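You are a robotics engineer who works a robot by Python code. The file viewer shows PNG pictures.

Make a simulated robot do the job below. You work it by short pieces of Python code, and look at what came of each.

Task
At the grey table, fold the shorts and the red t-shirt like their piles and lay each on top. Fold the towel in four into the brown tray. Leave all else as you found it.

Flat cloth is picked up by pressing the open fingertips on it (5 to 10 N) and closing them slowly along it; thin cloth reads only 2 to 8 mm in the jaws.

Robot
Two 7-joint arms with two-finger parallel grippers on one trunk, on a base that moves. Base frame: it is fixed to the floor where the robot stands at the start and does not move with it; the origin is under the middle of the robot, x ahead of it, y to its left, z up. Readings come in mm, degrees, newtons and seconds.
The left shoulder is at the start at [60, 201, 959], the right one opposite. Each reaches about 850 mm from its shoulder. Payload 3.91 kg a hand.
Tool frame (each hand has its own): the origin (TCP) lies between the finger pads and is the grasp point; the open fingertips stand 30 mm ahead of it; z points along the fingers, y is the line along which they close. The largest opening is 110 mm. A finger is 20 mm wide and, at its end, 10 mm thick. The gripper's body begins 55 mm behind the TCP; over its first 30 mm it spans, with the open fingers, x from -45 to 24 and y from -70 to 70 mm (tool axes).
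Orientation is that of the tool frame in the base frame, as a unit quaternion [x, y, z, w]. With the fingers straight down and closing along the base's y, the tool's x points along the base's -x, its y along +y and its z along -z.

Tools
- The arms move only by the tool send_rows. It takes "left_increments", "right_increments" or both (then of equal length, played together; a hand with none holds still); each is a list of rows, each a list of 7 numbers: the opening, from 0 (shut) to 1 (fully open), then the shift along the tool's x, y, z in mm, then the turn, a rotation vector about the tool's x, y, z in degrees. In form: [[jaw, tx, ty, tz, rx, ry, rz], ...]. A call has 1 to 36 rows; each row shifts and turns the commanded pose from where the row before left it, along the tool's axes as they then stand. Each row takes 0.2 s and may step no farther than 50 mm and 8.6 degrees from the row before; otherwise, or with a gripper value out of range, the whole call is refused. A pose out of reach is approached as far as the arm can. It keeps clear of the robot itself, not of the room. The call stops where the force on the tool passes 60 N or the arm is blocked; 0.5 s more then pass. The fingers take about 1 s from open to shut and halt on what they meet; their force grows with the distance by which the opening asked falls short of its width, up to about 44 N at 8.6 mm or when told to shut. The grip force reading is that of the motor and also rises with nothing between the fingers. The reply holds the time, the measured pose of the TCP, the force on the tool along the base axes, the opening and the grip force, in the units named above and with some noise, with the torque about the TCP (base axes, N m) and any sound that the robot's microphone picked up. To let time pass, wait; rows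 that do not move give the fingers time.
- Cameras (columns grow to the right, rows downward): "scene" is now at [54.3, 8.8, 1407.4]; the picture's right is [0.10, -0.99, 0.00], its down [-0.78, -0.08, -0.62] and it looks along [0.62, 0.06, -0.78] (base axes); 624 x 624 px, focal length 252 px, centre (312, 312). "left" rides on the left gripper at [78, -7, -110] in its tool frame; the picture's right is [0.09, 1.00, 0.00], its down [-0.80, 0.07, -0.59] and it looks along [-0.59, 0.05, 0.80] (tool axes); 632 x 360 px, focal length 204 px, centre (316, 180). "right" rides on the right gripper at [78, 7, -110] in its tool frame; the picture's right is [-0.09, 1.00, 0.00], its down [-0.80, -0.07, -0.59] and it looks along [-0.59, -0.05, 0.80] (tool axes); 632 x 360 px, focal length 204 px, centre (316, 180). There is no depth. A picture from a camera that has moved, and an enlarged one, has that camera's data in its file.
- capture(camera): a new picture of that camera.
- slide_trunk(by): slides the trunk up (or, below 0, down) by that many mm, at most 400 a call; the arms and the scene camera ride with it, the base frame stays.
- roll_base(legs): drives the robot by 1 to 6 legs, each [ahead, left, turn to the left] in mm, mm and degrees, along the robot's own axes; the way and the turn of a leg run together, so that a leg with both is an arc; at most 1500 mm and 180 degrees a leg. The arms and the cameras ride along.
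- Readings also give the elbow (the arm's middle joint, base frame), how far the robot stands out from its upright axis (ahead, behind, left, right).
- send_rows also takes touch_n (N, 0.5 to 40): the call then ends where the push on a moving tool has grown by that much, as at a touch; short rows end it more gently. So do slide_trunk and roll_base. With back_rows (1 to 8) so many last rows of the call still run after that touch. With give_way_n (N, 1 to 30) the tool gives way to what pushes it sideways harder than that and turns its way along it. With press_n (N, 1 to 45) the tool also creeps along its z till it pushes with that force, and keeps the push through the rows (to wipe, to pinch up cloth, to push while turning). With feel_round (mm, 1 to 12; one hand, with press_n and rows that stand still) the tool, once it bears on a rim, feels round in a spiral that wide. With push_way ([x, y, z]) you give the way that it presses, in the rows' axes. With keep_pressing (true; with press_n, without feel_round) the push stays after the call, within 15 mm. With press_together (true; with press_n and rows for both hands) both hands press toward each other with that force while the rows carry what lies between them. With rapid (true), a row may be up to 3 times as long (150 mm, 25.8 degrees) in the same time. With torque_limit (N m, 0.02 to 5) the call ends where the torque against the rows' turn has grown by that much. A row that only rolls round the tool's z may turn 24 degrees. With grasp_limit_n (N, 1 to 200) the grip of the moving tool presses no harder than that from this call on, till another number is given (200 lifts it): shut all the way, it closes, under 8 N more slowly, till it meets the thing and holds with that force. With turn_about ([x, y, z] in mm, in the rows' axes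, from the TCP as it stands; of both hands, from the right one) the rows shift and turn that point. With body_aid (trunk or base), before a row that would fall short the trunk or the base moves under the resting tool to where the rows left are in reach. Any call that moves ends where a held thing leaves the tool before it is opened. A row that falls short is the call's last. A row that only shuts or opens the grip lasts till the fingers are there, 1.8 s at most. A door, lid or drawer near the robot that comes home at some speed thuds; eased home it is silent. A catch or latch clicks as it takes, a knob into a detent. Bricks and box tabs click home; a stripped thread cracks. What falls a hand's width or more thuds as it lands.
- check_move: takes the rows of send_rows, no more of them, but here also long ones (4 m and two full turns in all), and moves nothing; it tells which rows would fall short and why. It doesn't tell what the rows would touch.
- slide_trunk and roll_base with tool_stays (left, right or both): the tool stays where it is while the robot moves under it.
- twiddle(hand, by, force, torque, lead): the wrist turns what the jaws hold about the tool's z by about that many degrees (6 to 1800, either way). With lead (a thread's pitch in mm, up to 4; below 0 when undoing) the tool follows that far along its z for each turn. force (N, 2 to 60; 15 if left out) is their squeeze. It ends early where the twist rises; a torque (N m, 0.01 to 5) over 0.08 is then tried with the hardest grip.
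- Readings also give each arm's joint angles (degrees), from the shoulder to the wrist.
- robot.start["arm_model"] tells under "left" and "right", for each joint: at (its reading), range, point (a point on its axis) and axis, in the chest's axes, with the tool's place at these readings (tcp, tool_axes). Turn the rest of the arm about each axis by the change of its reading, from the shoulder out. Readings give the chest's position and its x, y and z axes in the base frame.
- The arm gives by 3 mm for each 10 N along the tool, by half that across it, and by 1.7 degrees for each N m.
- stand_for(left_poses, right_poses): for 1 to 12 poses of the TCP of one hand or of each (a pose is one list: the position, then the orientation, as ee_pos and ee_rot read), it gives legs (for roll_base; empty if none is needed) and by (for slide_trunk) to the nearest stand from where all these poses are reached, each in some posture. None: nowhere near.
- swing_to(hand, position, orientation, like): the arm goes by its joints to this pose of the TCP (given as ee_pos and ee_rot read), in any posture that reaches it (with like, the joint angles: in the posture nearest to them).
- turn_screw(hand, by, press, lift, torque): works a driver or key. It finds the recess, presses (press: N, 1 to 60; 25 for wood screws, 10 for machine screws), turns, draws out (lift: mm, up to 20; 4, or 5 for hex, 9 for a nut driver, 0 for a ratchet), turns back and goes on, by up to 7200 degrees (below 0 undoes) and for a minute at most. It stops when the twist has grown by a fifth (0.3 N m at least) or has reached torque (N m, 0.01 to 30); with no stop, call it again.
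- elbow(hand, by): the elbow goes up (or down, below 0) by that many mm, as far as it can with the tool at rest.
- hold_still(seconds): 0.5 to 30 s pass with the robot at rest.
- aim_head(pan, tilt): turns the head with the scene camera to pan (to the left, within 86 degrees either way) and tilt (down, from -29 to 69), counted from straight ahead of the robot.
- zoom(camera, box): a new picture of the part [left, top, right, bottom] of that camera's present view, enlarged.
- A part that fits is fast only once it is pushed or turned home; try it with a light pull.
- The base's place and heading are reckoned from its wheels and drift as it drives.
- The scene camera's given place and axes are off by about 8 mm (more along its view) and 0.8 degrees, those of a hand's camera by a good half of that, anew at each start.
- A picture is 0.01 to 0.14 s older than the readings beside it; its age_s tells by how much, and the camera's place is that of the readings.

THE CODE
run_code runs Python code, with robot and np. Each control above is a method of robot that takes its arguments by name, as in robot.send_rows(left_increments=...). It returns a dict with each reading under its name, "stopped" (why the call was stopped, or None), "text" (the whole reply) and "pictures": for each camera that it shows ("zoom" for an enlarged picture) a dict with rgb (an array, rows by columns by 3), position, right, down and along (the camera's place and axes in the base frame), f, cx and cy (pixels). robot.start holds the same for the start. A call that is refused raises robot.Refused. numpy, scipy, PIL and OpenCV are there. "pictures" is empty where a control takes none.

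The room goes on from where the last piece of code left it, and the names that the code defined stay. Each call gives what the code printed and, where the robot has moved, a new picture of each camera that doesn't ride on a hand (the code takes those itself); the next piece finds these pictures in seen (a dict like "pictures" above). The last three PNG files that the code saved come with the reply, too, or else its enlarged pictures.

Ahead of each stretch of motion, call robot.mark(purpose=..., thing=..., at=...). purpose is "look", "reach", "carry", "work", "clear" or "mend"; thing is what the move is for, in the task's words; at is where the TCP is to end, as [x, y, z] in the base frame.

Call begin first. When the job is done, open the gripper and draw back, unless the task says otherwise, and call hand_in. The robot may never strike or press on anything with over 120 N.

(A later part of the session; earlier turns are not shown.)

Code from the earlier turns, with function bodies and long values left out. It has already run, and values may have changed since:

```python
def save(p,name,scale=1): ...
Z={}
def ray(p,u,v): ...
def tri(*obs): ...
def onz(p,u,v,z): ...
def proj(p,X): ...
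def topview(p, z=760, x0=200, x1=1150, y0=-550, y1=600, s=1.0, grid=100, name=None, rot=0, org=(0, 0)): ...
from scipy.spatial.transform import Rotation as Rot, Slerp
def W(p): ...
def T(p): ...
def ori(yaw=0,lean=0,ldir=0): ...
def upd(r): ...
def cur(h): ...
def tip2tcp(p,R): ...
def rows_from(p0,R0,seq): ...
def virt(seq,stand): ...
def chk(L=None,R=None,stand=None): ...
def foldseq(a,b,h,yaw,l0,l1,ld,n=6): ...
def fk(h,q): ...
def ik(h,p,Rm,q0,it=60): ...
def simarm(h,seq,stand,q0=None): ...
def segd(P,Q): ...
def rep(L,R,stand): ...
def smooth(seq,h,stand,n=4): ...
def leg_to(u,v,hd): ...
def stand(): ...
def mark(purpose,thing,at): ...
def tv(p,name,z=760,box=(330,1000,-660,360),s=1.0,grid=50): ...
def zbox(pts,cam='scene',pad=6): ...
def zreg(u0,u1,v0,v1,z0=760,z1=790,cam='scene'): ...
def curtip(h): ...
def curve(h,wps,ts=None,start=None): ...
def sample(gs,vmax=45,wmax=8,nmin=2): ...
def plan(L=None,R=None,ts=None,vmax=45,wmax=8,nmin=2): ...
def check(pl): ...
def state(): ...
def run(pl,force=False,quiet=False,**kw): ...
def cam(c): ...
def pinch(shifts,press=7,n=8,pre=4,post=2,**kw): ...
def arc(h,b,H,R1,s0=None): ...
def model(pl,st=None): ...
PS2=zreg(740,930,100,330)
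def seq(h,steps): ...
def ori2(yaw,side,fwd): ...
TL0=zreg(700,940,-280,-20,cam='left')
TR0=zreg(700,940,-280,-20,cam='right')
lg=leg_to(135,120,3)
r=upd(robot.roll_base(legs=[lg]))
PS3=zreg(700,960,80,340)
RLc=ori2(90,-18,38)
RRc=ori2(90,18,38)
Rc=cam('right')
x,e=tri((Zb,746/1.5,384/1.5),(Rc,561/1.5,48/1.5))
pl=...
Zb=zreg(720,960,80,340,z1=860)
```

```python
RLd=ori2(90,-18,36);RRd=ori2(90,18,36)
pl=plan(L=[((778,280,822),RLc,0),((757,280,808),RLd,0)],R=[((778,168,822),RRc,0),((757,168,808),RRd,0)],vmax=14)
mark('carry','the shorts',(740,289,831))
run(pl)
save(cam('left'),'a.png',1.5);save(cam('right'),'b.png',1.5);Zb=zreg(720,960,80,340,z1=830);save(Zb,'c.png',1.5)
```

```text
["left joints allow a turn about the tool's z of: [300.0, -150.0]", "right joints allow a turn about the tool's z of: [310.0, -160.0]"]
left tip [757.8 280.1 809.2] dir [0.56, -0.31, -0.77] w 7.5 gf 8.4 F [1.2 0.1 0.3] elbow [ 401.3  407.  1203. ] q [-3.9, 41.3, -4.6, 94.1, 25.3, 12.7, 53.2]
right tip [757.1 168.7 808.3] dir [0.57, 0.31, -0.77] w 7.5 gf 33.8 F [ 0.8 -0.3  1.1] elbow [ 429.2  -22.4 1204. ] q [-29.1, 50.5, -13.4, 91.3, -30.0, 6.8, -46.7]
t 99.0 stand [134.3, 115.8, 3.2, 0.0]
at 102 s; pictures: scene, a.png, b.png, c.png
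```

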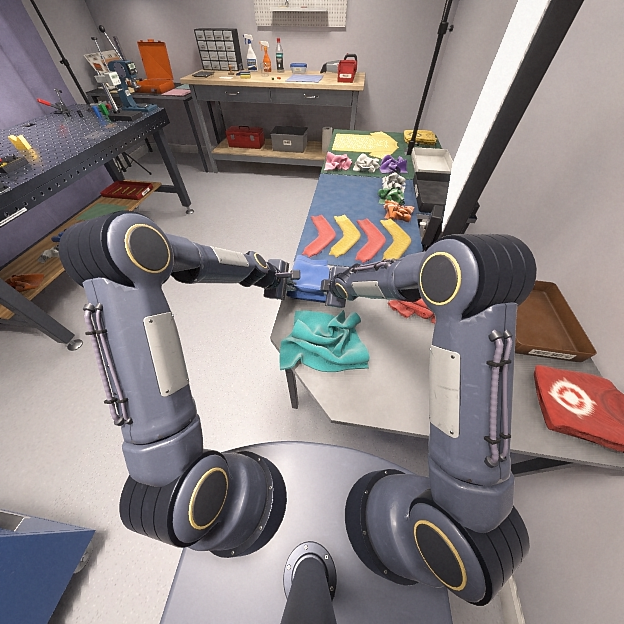

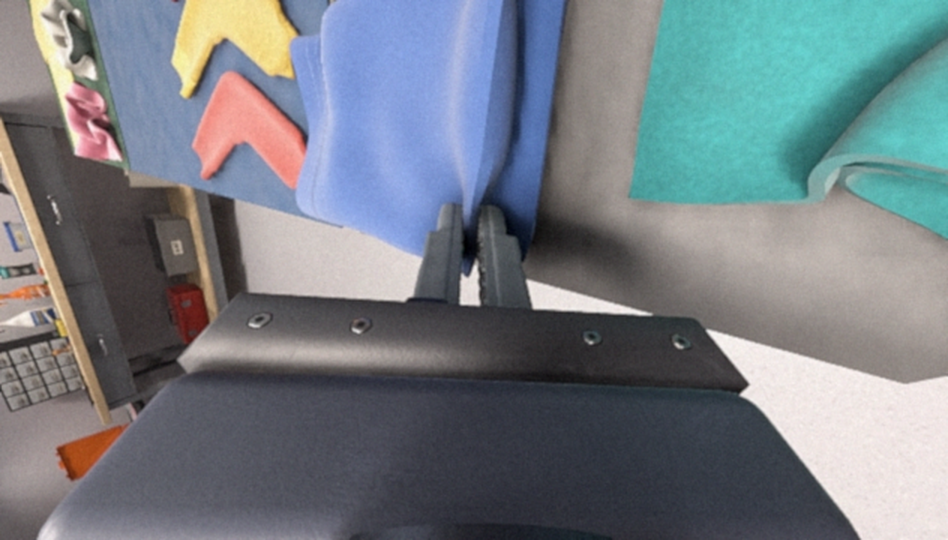

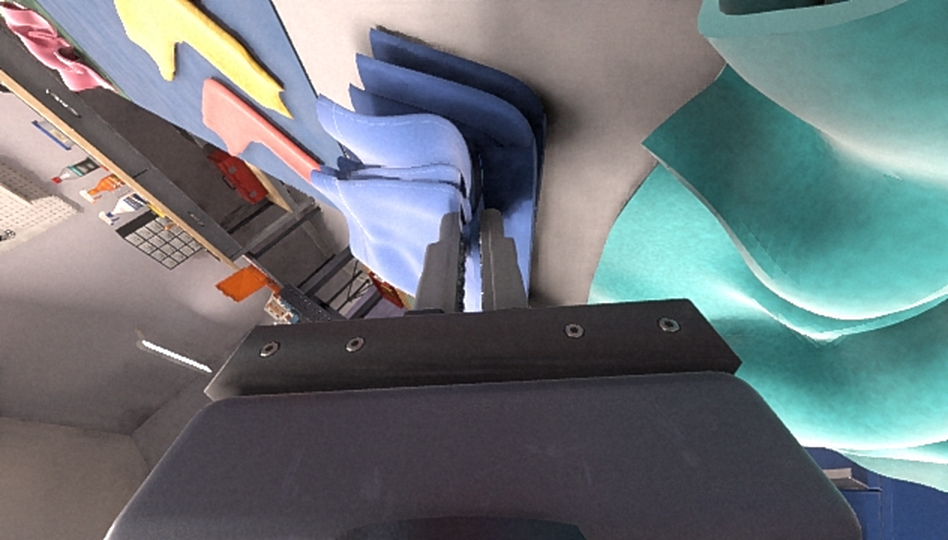

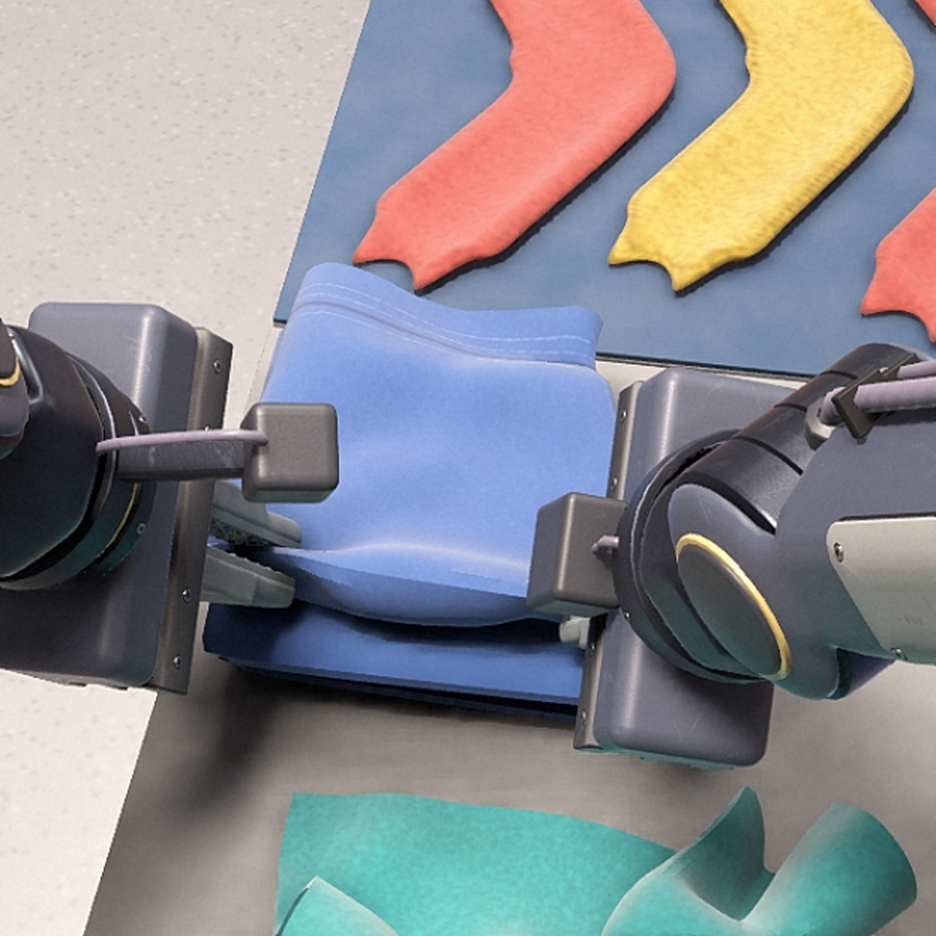

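```python
Lc=cam('left')
print([ (T(x),e) for x,e in (tri((Zb,598/1.5,312/1.5),(Lc,293/1.5,40/1.5)),tri((Zb,322/1.5,263/1.5),(Lc,298/1.5,205/1.5)))])
def rel(sg): return [((-3,0,0),None,0),((0,0,0),None,24),((0,0,0),None,24),((-6,1*sg,3),None,24),((-10,3*sg,7),None,24),((-14,5*sg,14),None,26),((-18,8*sg,25),None,32),((-22,10*sg,30),None,40),((-15,6*sg,15),None,46)]
pl={'left':seq('left',rel(1)),'right':seq('right',rel(-1))}
mark('clear','the shorts',(652,322,925))
run(pl)
save(cam('left'),'a.png',1.5);save(cam('right'),'b.png',1.5);Zb=zreg(720,960,80,340,z1=830);save(Zb,'c.png',1.5)
```

```text
[(array([895.9, 182.5, 819.6]), [1.4, 1.4]), (array([897.8, 285.7, 826.5]), [1.0, 1.0])]
["left joints allow a turn about the tool's z of: [300.0, -150.0]", "right joints allow a turn about the tool's z of: [300.0, -160.0]"]
left tip [670.1 312.9 903.5] dir [0.56, -0.31, -0.77] w 45.5 gf 0.2 F [1.4 0.3 0. ] elbow [ 284.9  417.  1267. ] q [-11.5, 18.9, -13.4, 108.2, 20.2, 21.6, 58.0]
right tip [668.8 134.9 901.3] dir [0.56, 0.31, -0.77] w 45.8 gf 0.2 F [ 0.5 -0.1  0.7] elbow [ 331.6  -79.9 1272. ] q [-38.5, 28.8, -16.8, 108.4, -30.8, 13.3, -44.9]
t 108.8 stand [134.3, 115.8, 3.2, 0.0]
at 109 s; pictures: scene, a.png, b.png, c.png
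```

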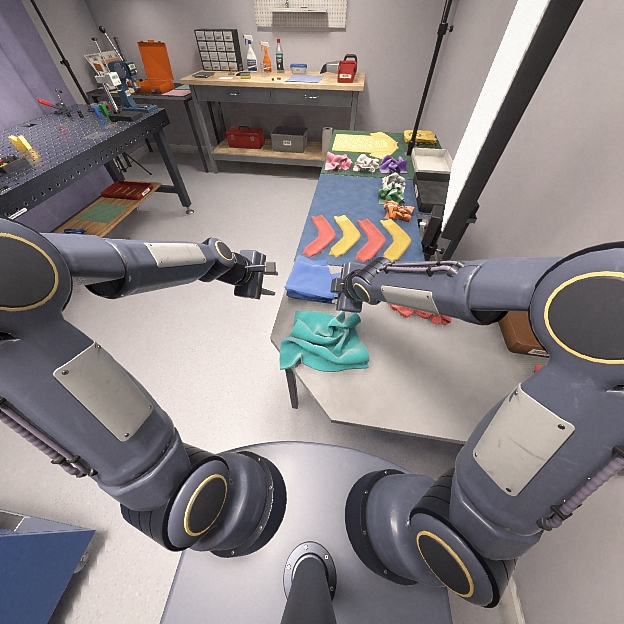

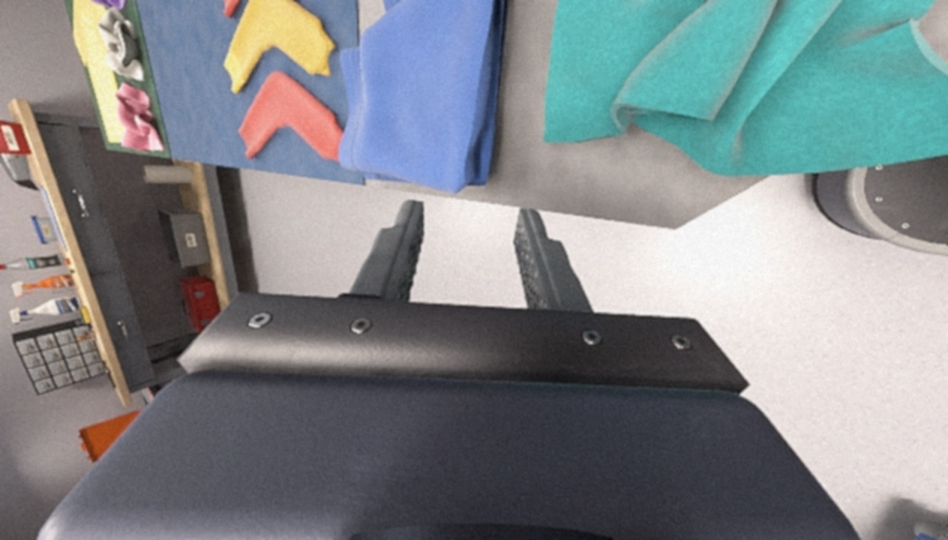

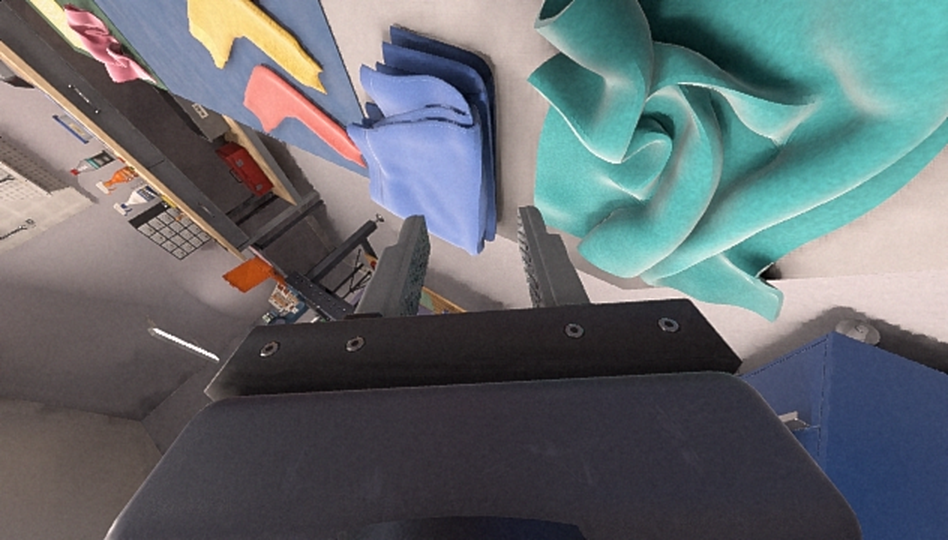

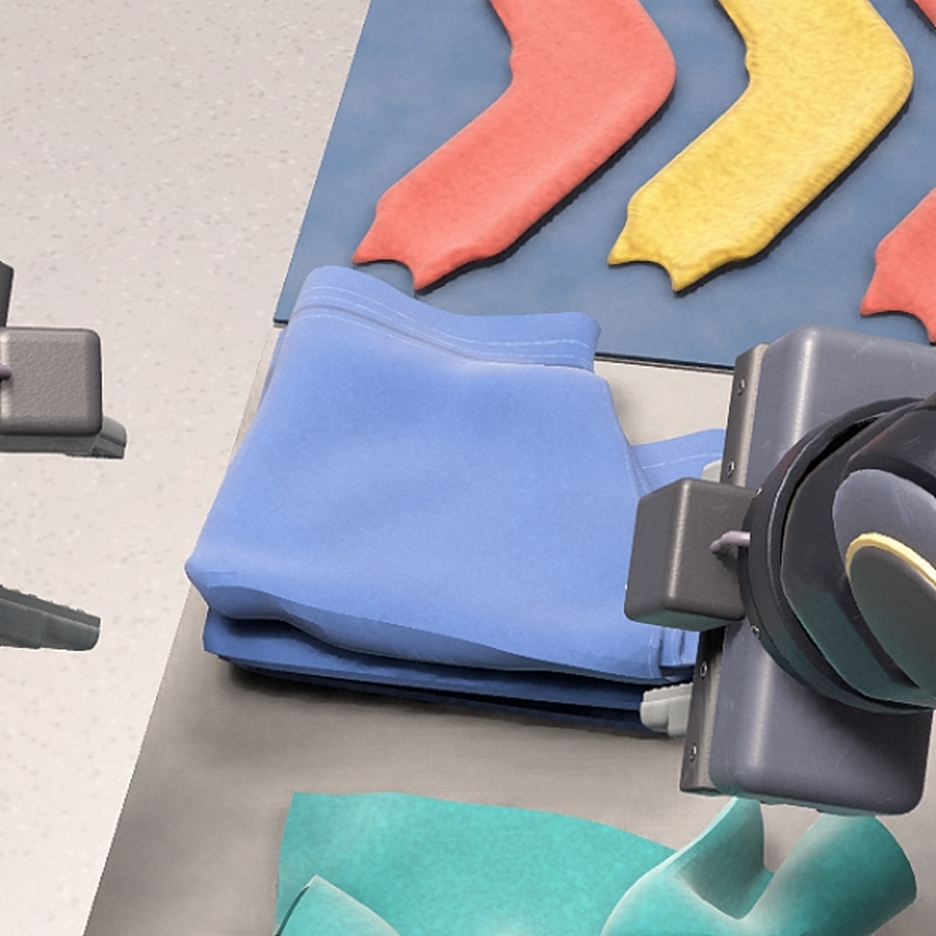

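```python
Rc=zreg(730,915,100,310,z1=830,cam='right');save(Rc,'a.png',2)
Lc=zreg(730,915,100,310,z1=830,cam='left');save(Lc,'b.png',2)
TW0=zreg(480,730,10,300,z1=820);save(TW0,'c.png',1.7)
TWR=zreg(480,730,10,300,z1=820,cam='right');TWL=cam('left')
```

```text
at 109 s; pictures: a.png, b.png, c.png
```

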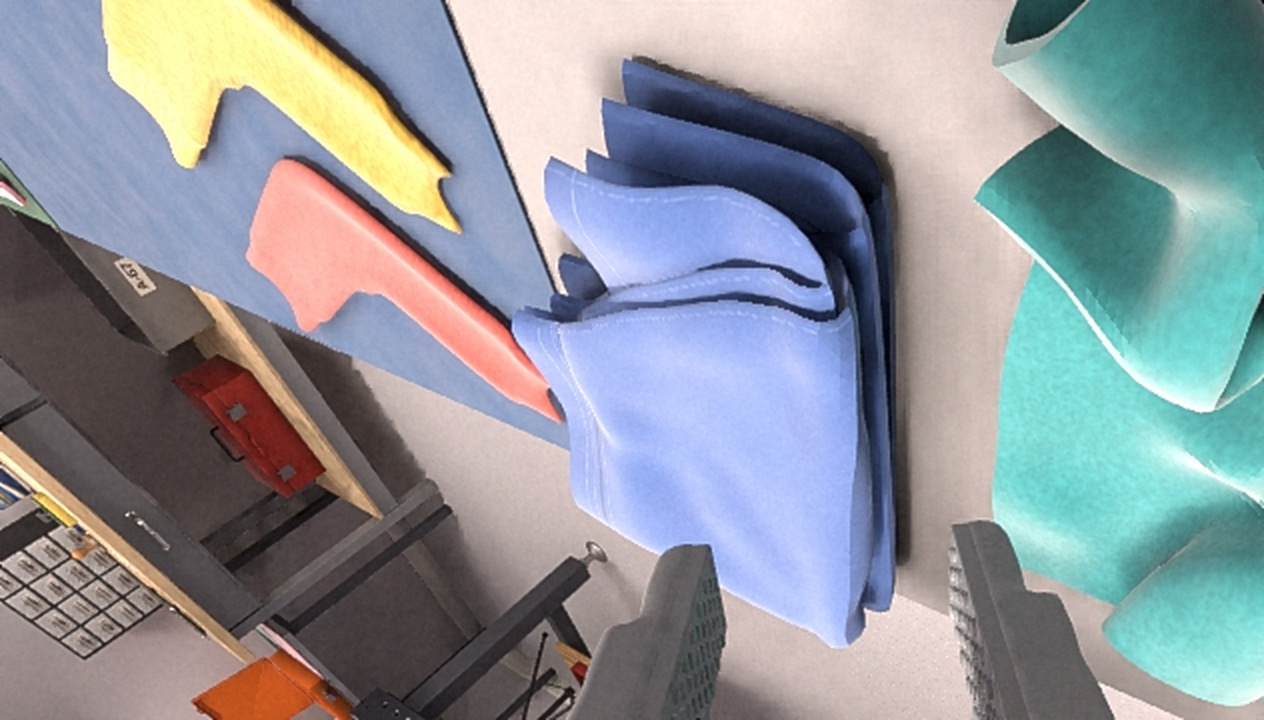

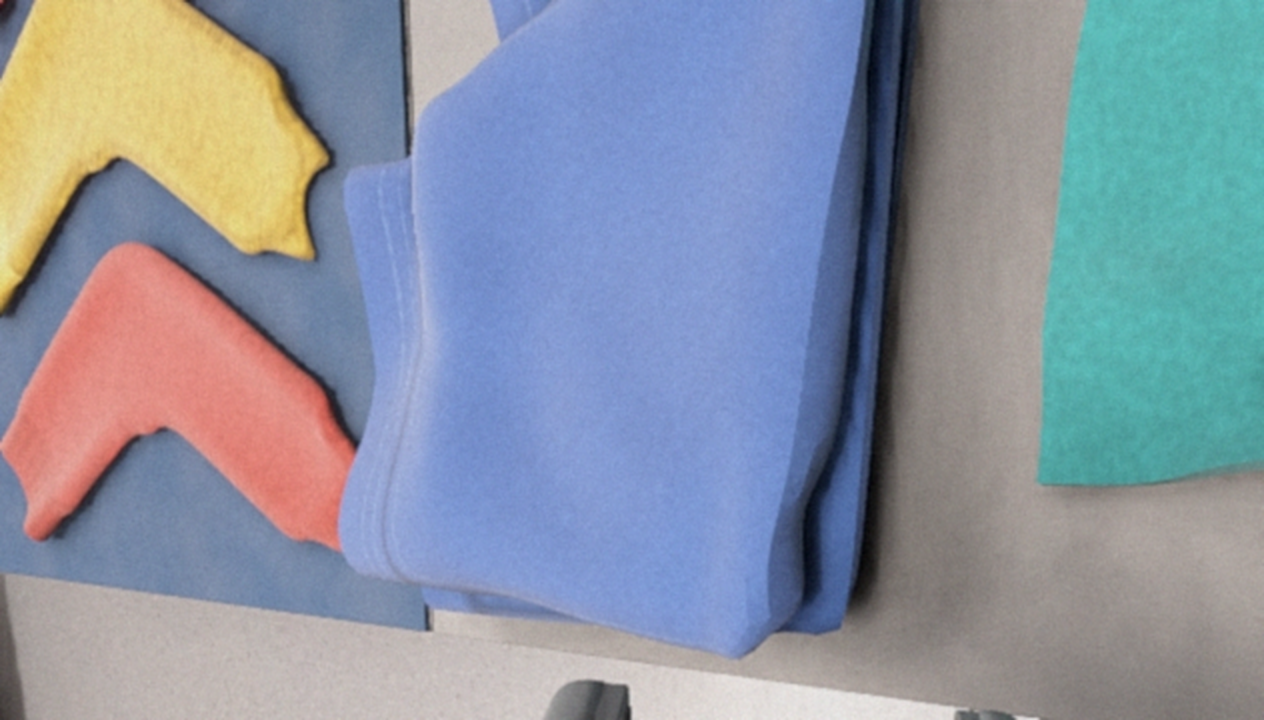

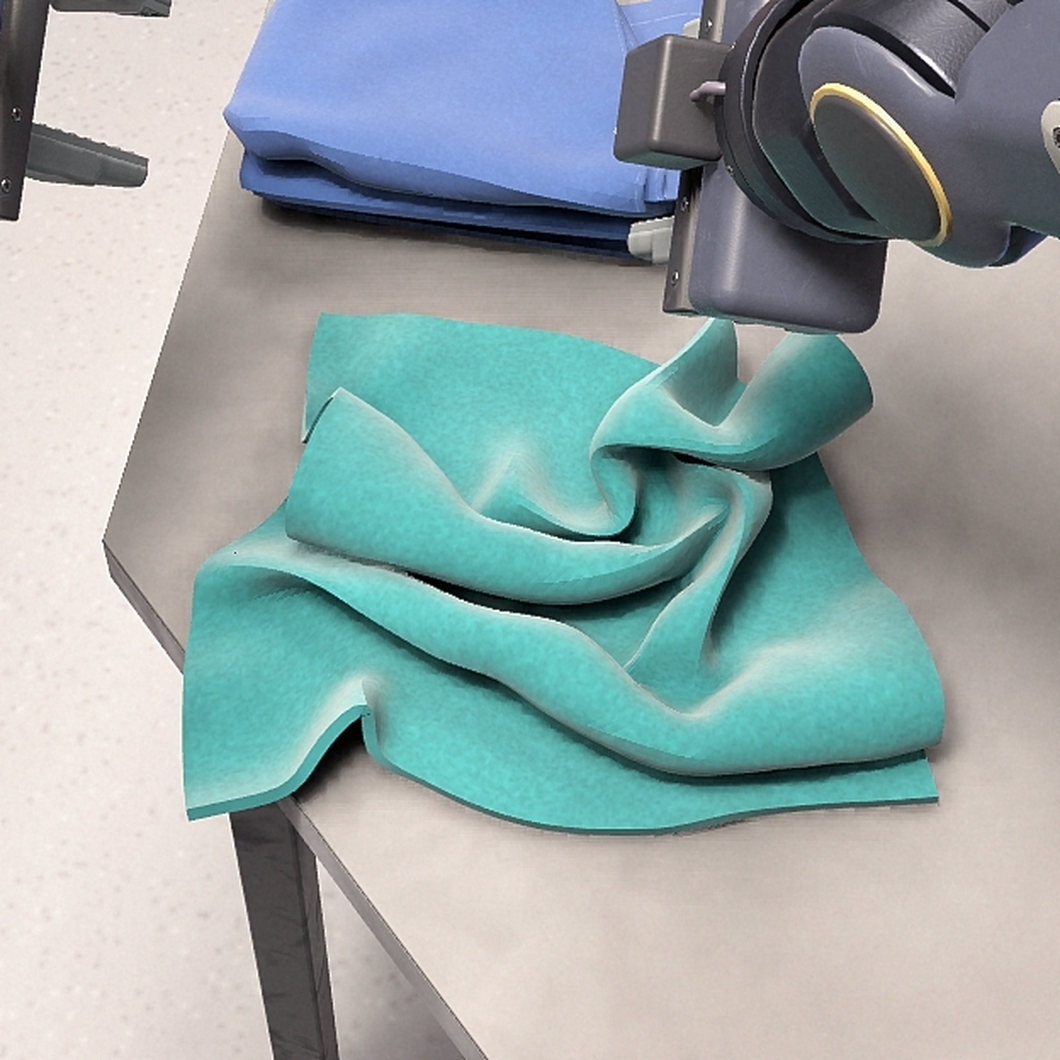

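```python
for n,a,b,c in [('far hem corner',(510,160),(521,268),(647,203)),('near fold',(825,175),(870,240),(738,475)),('2nd corner',(840,333),(923,374),(583,540)),('sleeve a',(831,503),(954,533),(376,570)),('sleeve b',(732,614),(885,622),(180,490)),('far tube',(484,95),(442,152),(690,181)),('left bend',(660,582),(815,610),(205,370))]:
    x,e=tri((TL0,a[0]/2,a[1]/2),(TR0,b[0]/2,b[1]/2),(Z['b'],c[0]/1.5,c[1]/1.5));print(n,T(x),e)
Sc=cam('scene')
p=robot.zoom(camera='scene',box=[400,0,624,270])['pictures']['zoom'];save(p,'a.png',1.5);PP=p
tv(TL0,'b.png',z=790,box=(680,960,-300,-20),s=3.2,grid=20)
```

```text
far hem corner [ 837.8 -229.7  813.3] [4.9, 1.1, 4.6]
near fold [ 716.2 -231.5  781.1] [4.2, 2.3, 2.0]
2nd corner [ 719.6 -174.6  762.1] [3.8, 1.9, 2.5]
sleeve a [ 722.1 -100.6  764.8] [3.7, 2.0, 2.8]
sleeve b [773.3 -41.  771.2] [3.1, 1.7, 2.4]
far tube [ 869.3 -256.9  793.9] [4.5, 1.8, 3.0]
left bend [799.4 -58.8 793.1] [0.8, 3.7, 3.9]
at 109 s; pictures: a.png, b.png
```

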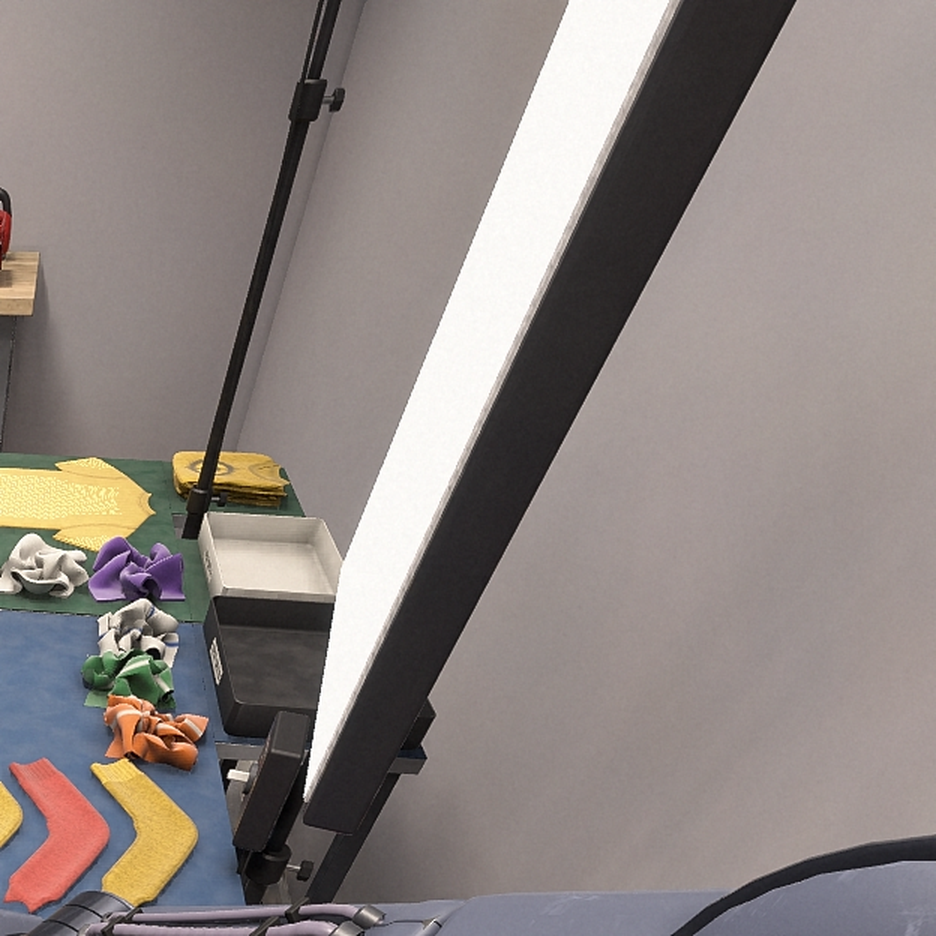

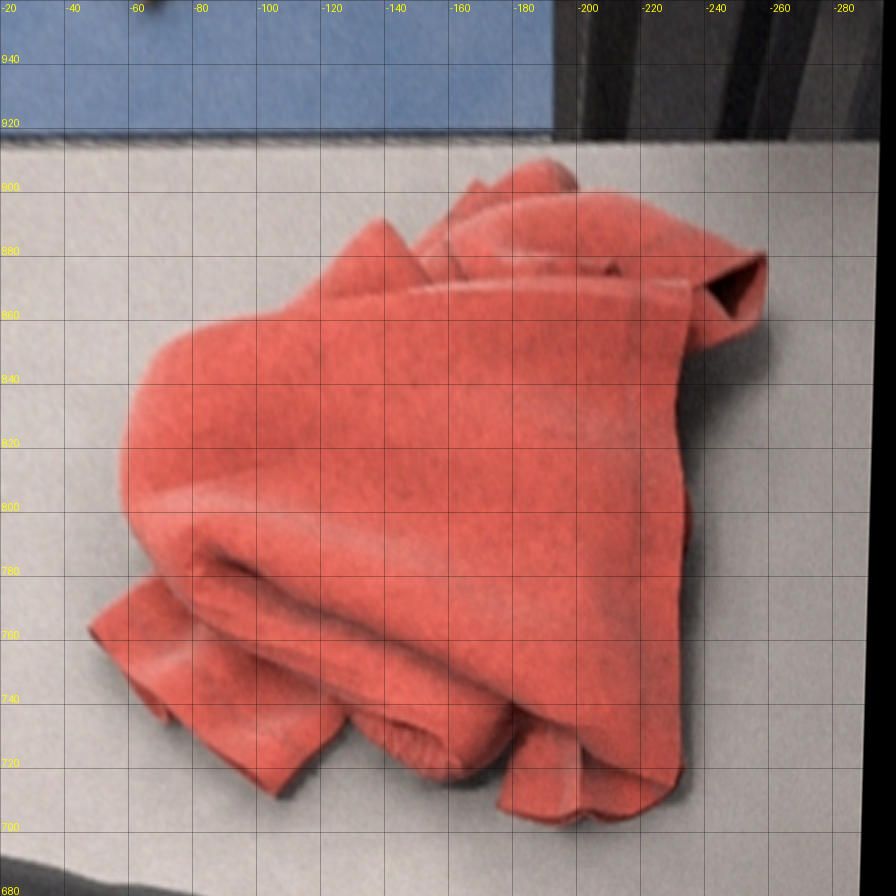

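```python
lg=leg_to(125,-145,0);print(lg)
mark('reach','the red t-shirt',(645,-165,925))
r=upd(robot.roll_base(legs=[lg]));print(r['stopped']);state()
TL1=zreg(700,920,-280,-30,z1=815,cam='left');TR1=zreg(700,920,-280,-30,z1=815,cam='right');save(TL1,'a.png',2);save(TR1,'b.png',2)
TS1=zreg(700,920,-280,-30,z1=815);save(TS1,'c.png',1.5)
```

```text
[-16.625764192322592, -260.4810777482787, -3.1999999999999993]
None
left tip [669.5  22.4 902.6] dir [0.54, -0.34, -0.77] w 45.5 gf 0.0 F [1.1 0.1 0.1] elbow [ 291.7  148.1 1267. ] q [-11.4, 18.9, -13.4, 108.3, 20.2, 21.5, 57.9]
right tip [ 658.5 -154.8  901.5] dir [0.58, 0.27, -0.77] w 45.8 gf 0.0 F [-0.   0.2  1. ] elbow [ 308.9 -350.1 1272. ] q [-38.4, 28.8, -16.7, 108.4, -30.7, 13.4, -45.0]
t 110.7 stand [121.7, -143.3, -0.2, 0.0]
at 111 s; pictures: scene, a.png, b.png, c.png
```

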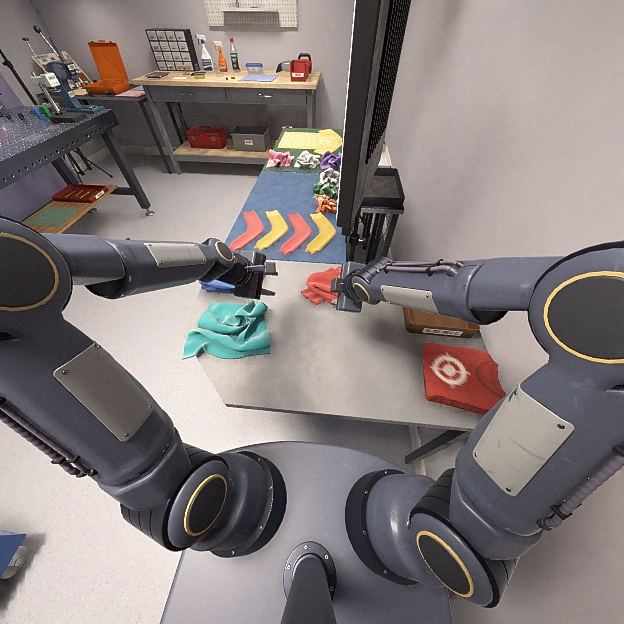

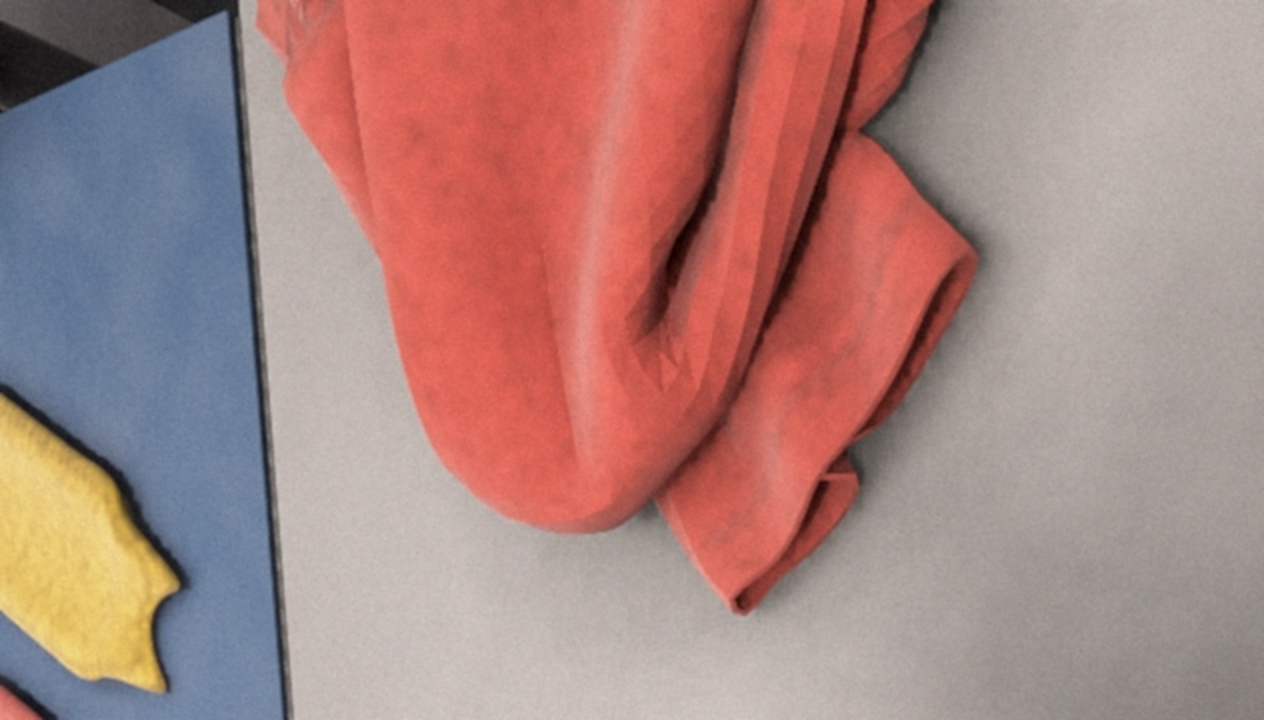

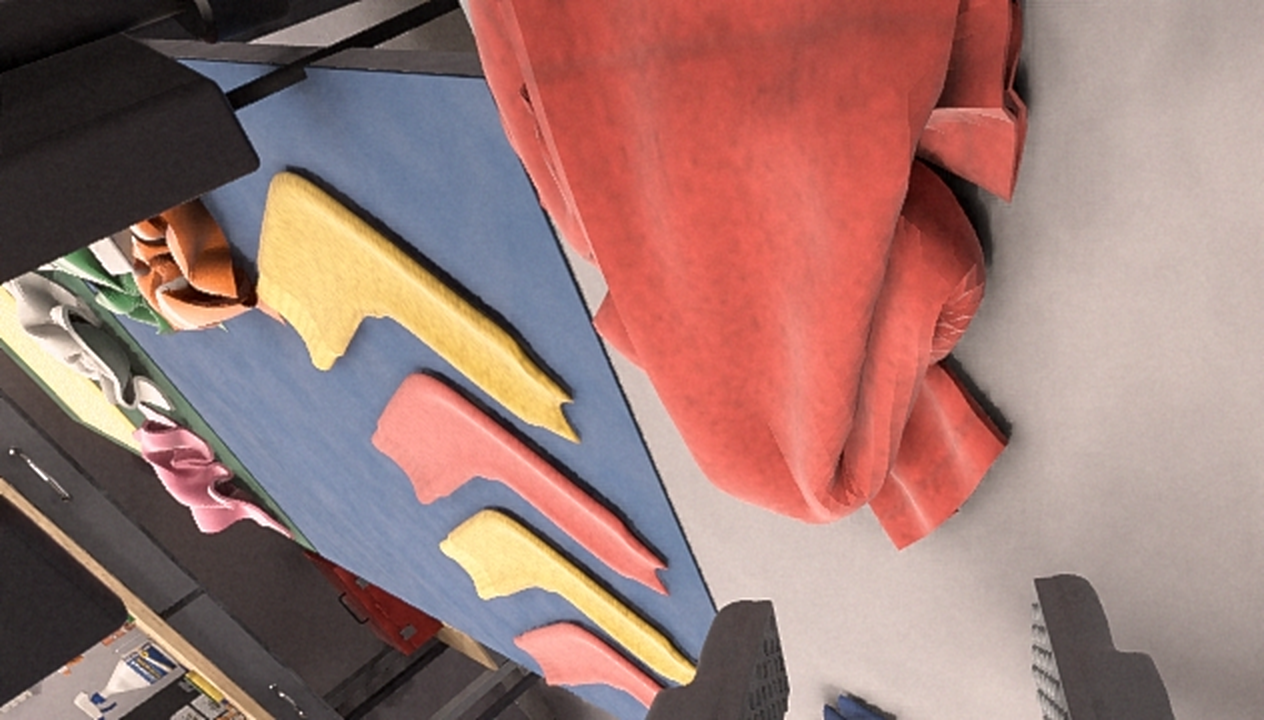

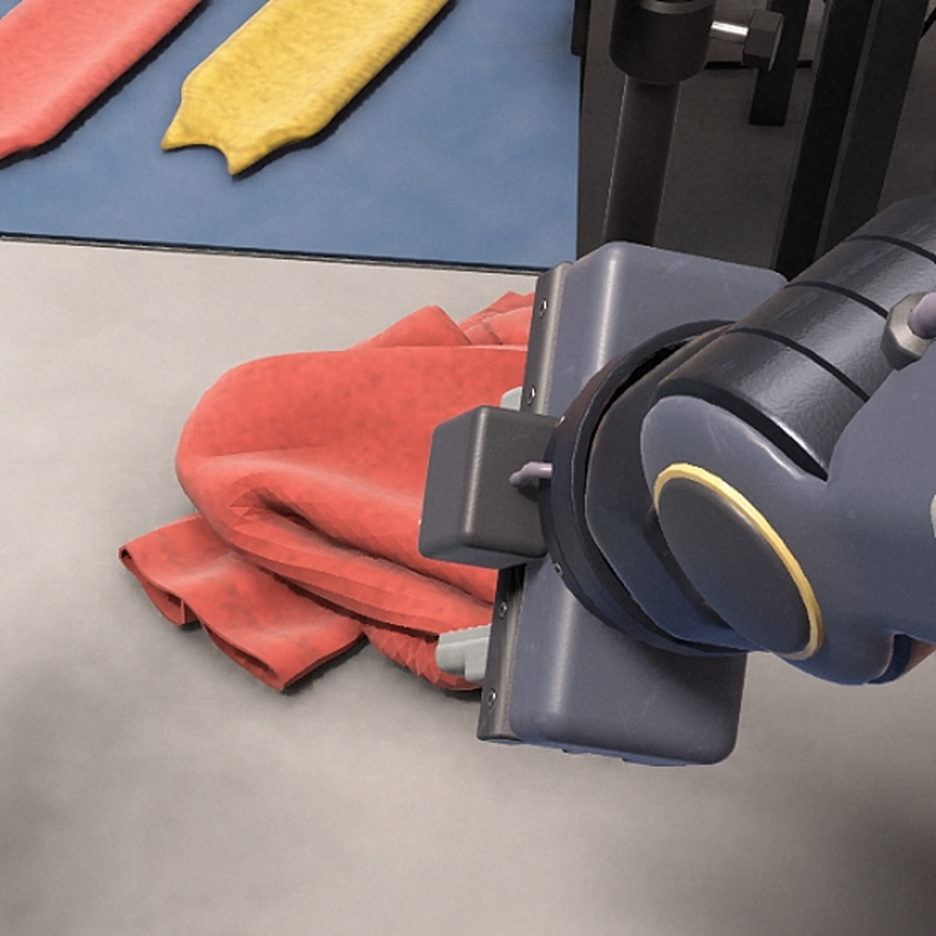

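```python
def aim(az,el,roll=0):
    """fingers toward azimuth az, el deg below level; roll 0: jaws one above the other, camera on the right; 180: camera on the left; -90: jaws side by side, camera on top"""
    R=Rot.from_euler('z',az,degrees=True)*ori2(90,0,90-el)
    return R*Rot.from_euler('z',roll,degrees=True)
Rg=aim(70,24,0);print([np.round(Rg.apply(e),2).tolist() for e in np.eye(3)])
d=Rg.apply([0,0,1]);g=np.array([822,-206,809.])
pl=plan(R=[((745,-265,880),aim(50,35),30),(g-62*d,Rg,28)],vmax=35)
print(len(pl['right']),check(pl));model(pl)
mark('reach','the red t-shirt',g-92*d)
run(pl)
Rc=cam('right');save(Rc,'a.png',2)
TS2=zreg(700,920,-300,-60,z1=830);save(TS2,'b.png',1.5)
```

```text
[[0.94, -0.34, -0.0], [-0.14, -0.38, -0.91], [0.31, 0.86, -0.41]]
10 every row is in reach
right ikerr 0 min elbow v -597 min wrist v -461 q end [  39.9   81.2   76.    60.2  -33.7   54.  -162.4]
STOPPED stopped in row 7 (right hand): the arm was blocked; the commanded pose is now the measured one
["right joints allow a turn about the tool's z of: [360.0, -80.0]", 'the right forearm leant on something, up to 38 N', 'stops so far: 1', 'stopped in row 7 (right hand): the arm was blocked; the commanded pose is now the measured one']
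left tip [668.9  19.9 902.8] dir [0.54, -0.34, -0.77] w 45.5 gf 0.0 F [0.9 0.2 0. ] elbow [ 291.4  147.2 1267. ] q [-11.8, 18.8, -13.5, 108.5, 20.1, 21.3, 58.3]
right tip [ 728.2 -260.6  887.3] dir [0.56, 0.56, -0.61] w 29.6 gf 0.0 F [0.2 0.7 1. ] elbow [ 358.4 -556.2 1153. ] q [36.4, 40.9, 48.5, 98.8, -25.8, 17.5, -121.4]
t 112.6 stand [121.6, -143.5, -0.2, -0.2]
at 113 s; pictures: scene, a.png, b.png
```

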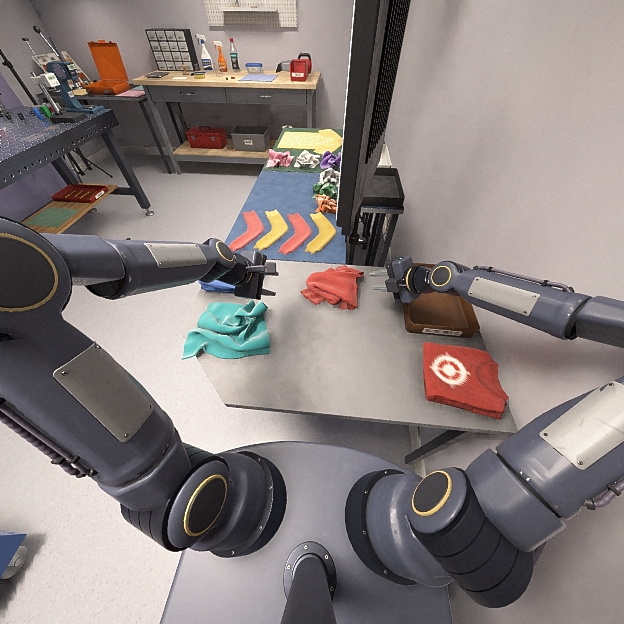

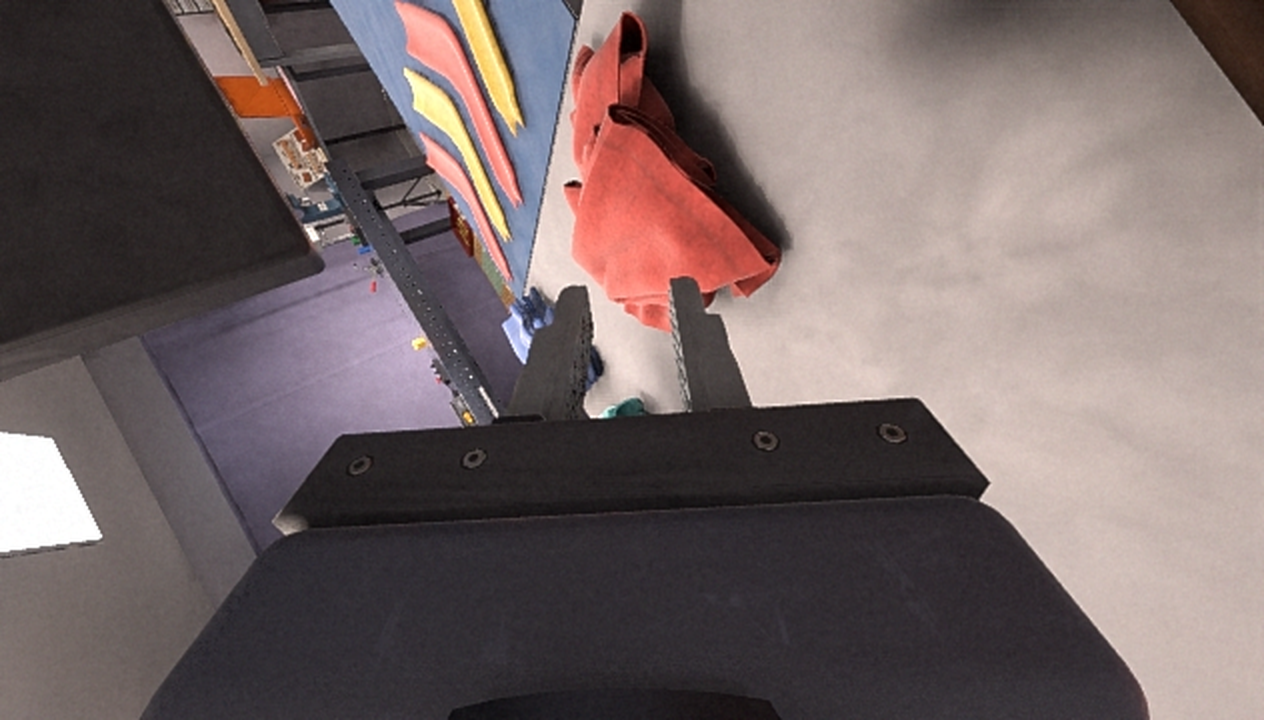

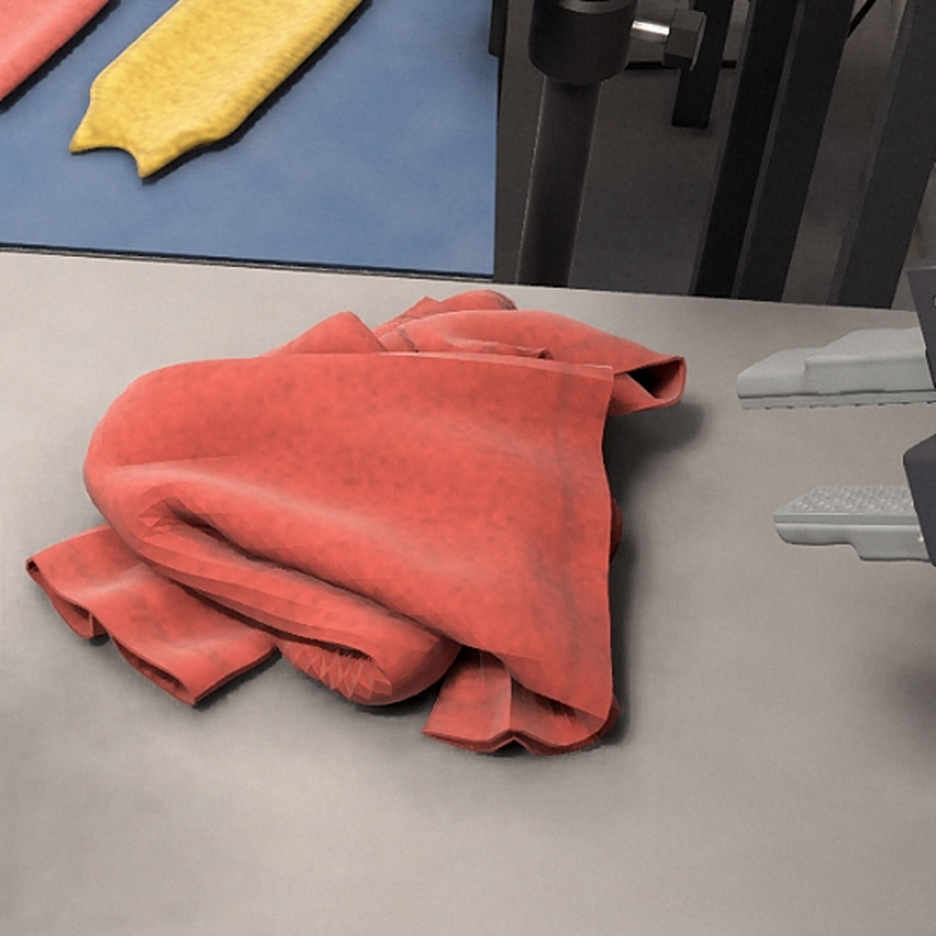

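```python
mark('mend','the red t-shirt',cur('right')[0])
r=upd(robot.elbow(hand='right',by=80));print(r['stopped']);state()
_run=run
def guard(pl):
    st=stand()
    for h,s in pl.items():
        a=simarm(h,s,st)
        ev=min(x[2][1,1] for x in a);wv=min(x[2][2,1] for x in a);ez=min(x[2][1,2] for x in a)
        if ev<-505 or wv<-550 or ez<900: raise RuntimeError(f'{h}: elbow v {ev:.0f} wrist v {wv:.0f} elbow z {ez:.0f}')
        for x,(p,R,j) in zip(a,s):
            pts=[x[2][2],x[2][3],p+R.apply([0,0,30]),p+R.apply([85,0,-110]),p+R.apply([0,70,-70]),p+R.apply([0,-70,-70])]
            for q,rad in zip(pts,(70,50,15,30,30,30)):
                dd=np.linalg.norm([max(0,850-q[0]),max(0,q[1]+135,-200-q[1]),max(0,970-q[2])])
                if dd<rad+10: raise RuntimeError(f'{h}: near the panel {q}')
                if q[1]-rad<-632: raise RuntimeError(f'{h}: near the wall {q}')
def run(pl,force=False,**kw):
    guard(pl);return _run(pl,force=force,**kw)
TR2=zreg(700,890,-270,-170,z1=820,cam='right');save(TR2,'a.png',2)
```

```text
None
left tip [668.8  19.9 903.3] dir [0.54, -0.34, -0.77] w 45.5 gf 0.0 F [ 1.  -0.2  0. ] elbow [ 291.4  147.2 1268. ] q [-11.6, 18.9, -13.4, 108.5, 20.2, 21.3, 58.0]
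right tip [ 727.3 -260.9  887.5] dir [0.56, 0.56, -0.61] w 29.6 gf 0.1 F [0.3 0.6 0.4] elbow [ 356.2 -507.  1198. ] q [21.9, 34.1, 26.3, 99.0, 23.3, 17.0, -162.8]
t 114.0 stand [121.7, -143.5, -0.2, 0.7]
at 114 s; pictures: scene, a.png
```

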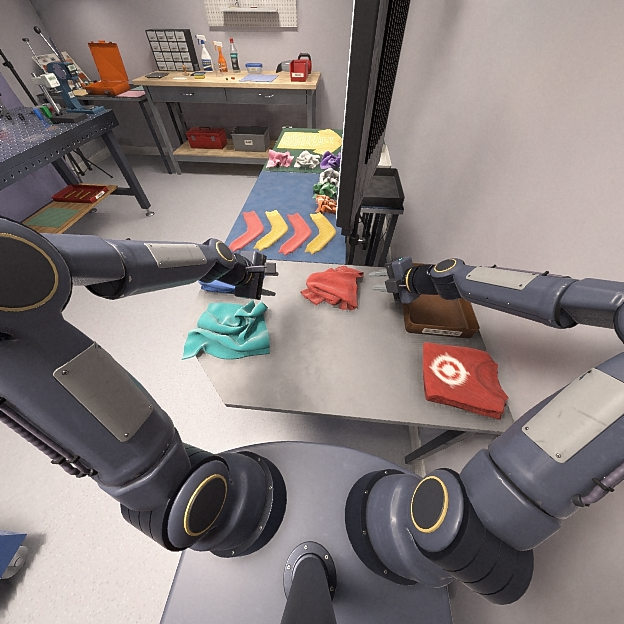

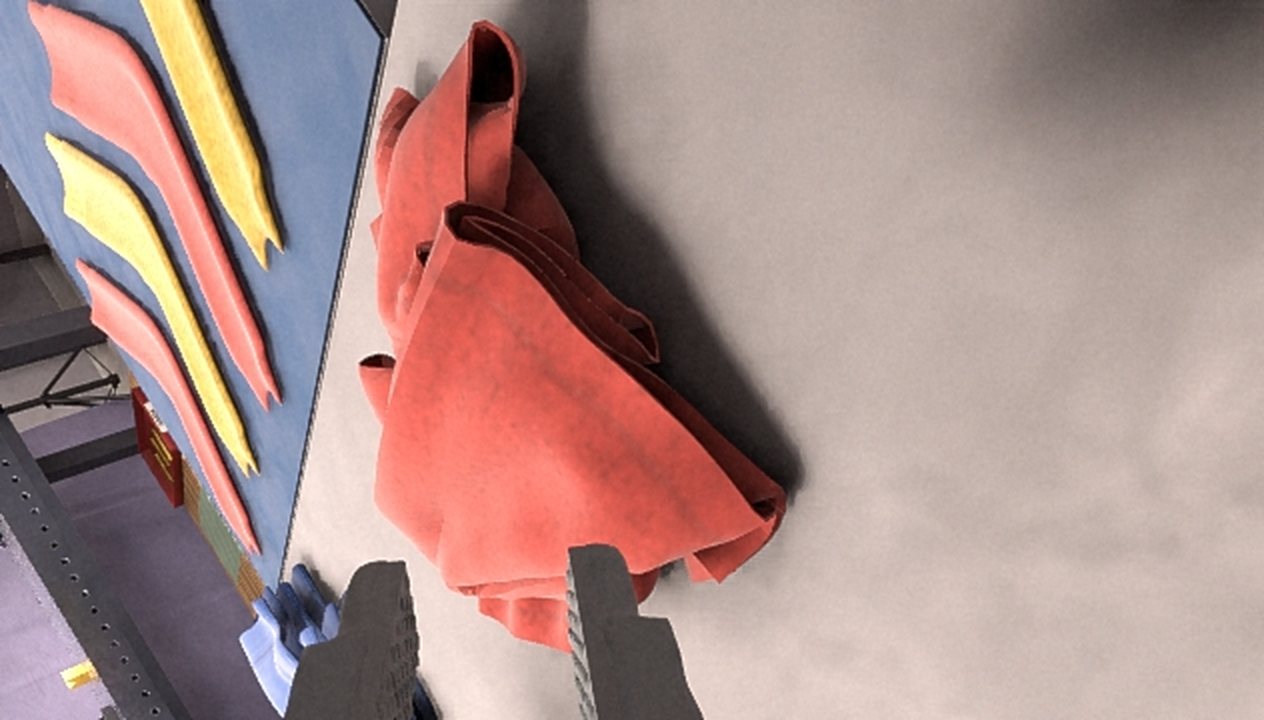

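```python
def zsub(cam_,P,box,sc):
    """zoom on a box given in the saved (scaled) enlarged picture P"""
    c=cam(cam_);pts=[]
    for u,v in((box[0],box[1]),(box[2],box[3])):
        o,d=ray(P,u/sc,v/sc);pts.append(proj(c,o+d*500))
    b=[int(pts[0][0]),int(pts[0][1]),int(np.ceil(pts[1][0])),int(np.ceil(pts[1][1]))]
    return robot.zoom(camera=cam_,box=b)['pictures']['zoom']
A1=zsub('right',TR2,(400,170,720,400),2);save(A1,'a.png',2)
A2=zsub('right',TR2,(600,400,860,620),2);save(A2,'b.png',2)
A3=zreg(700,760,-250,-160,z1=790);save(A3,'c.png',1.5)
```

```text
at 114 s; pictures: a.png, b.png, c.png
```

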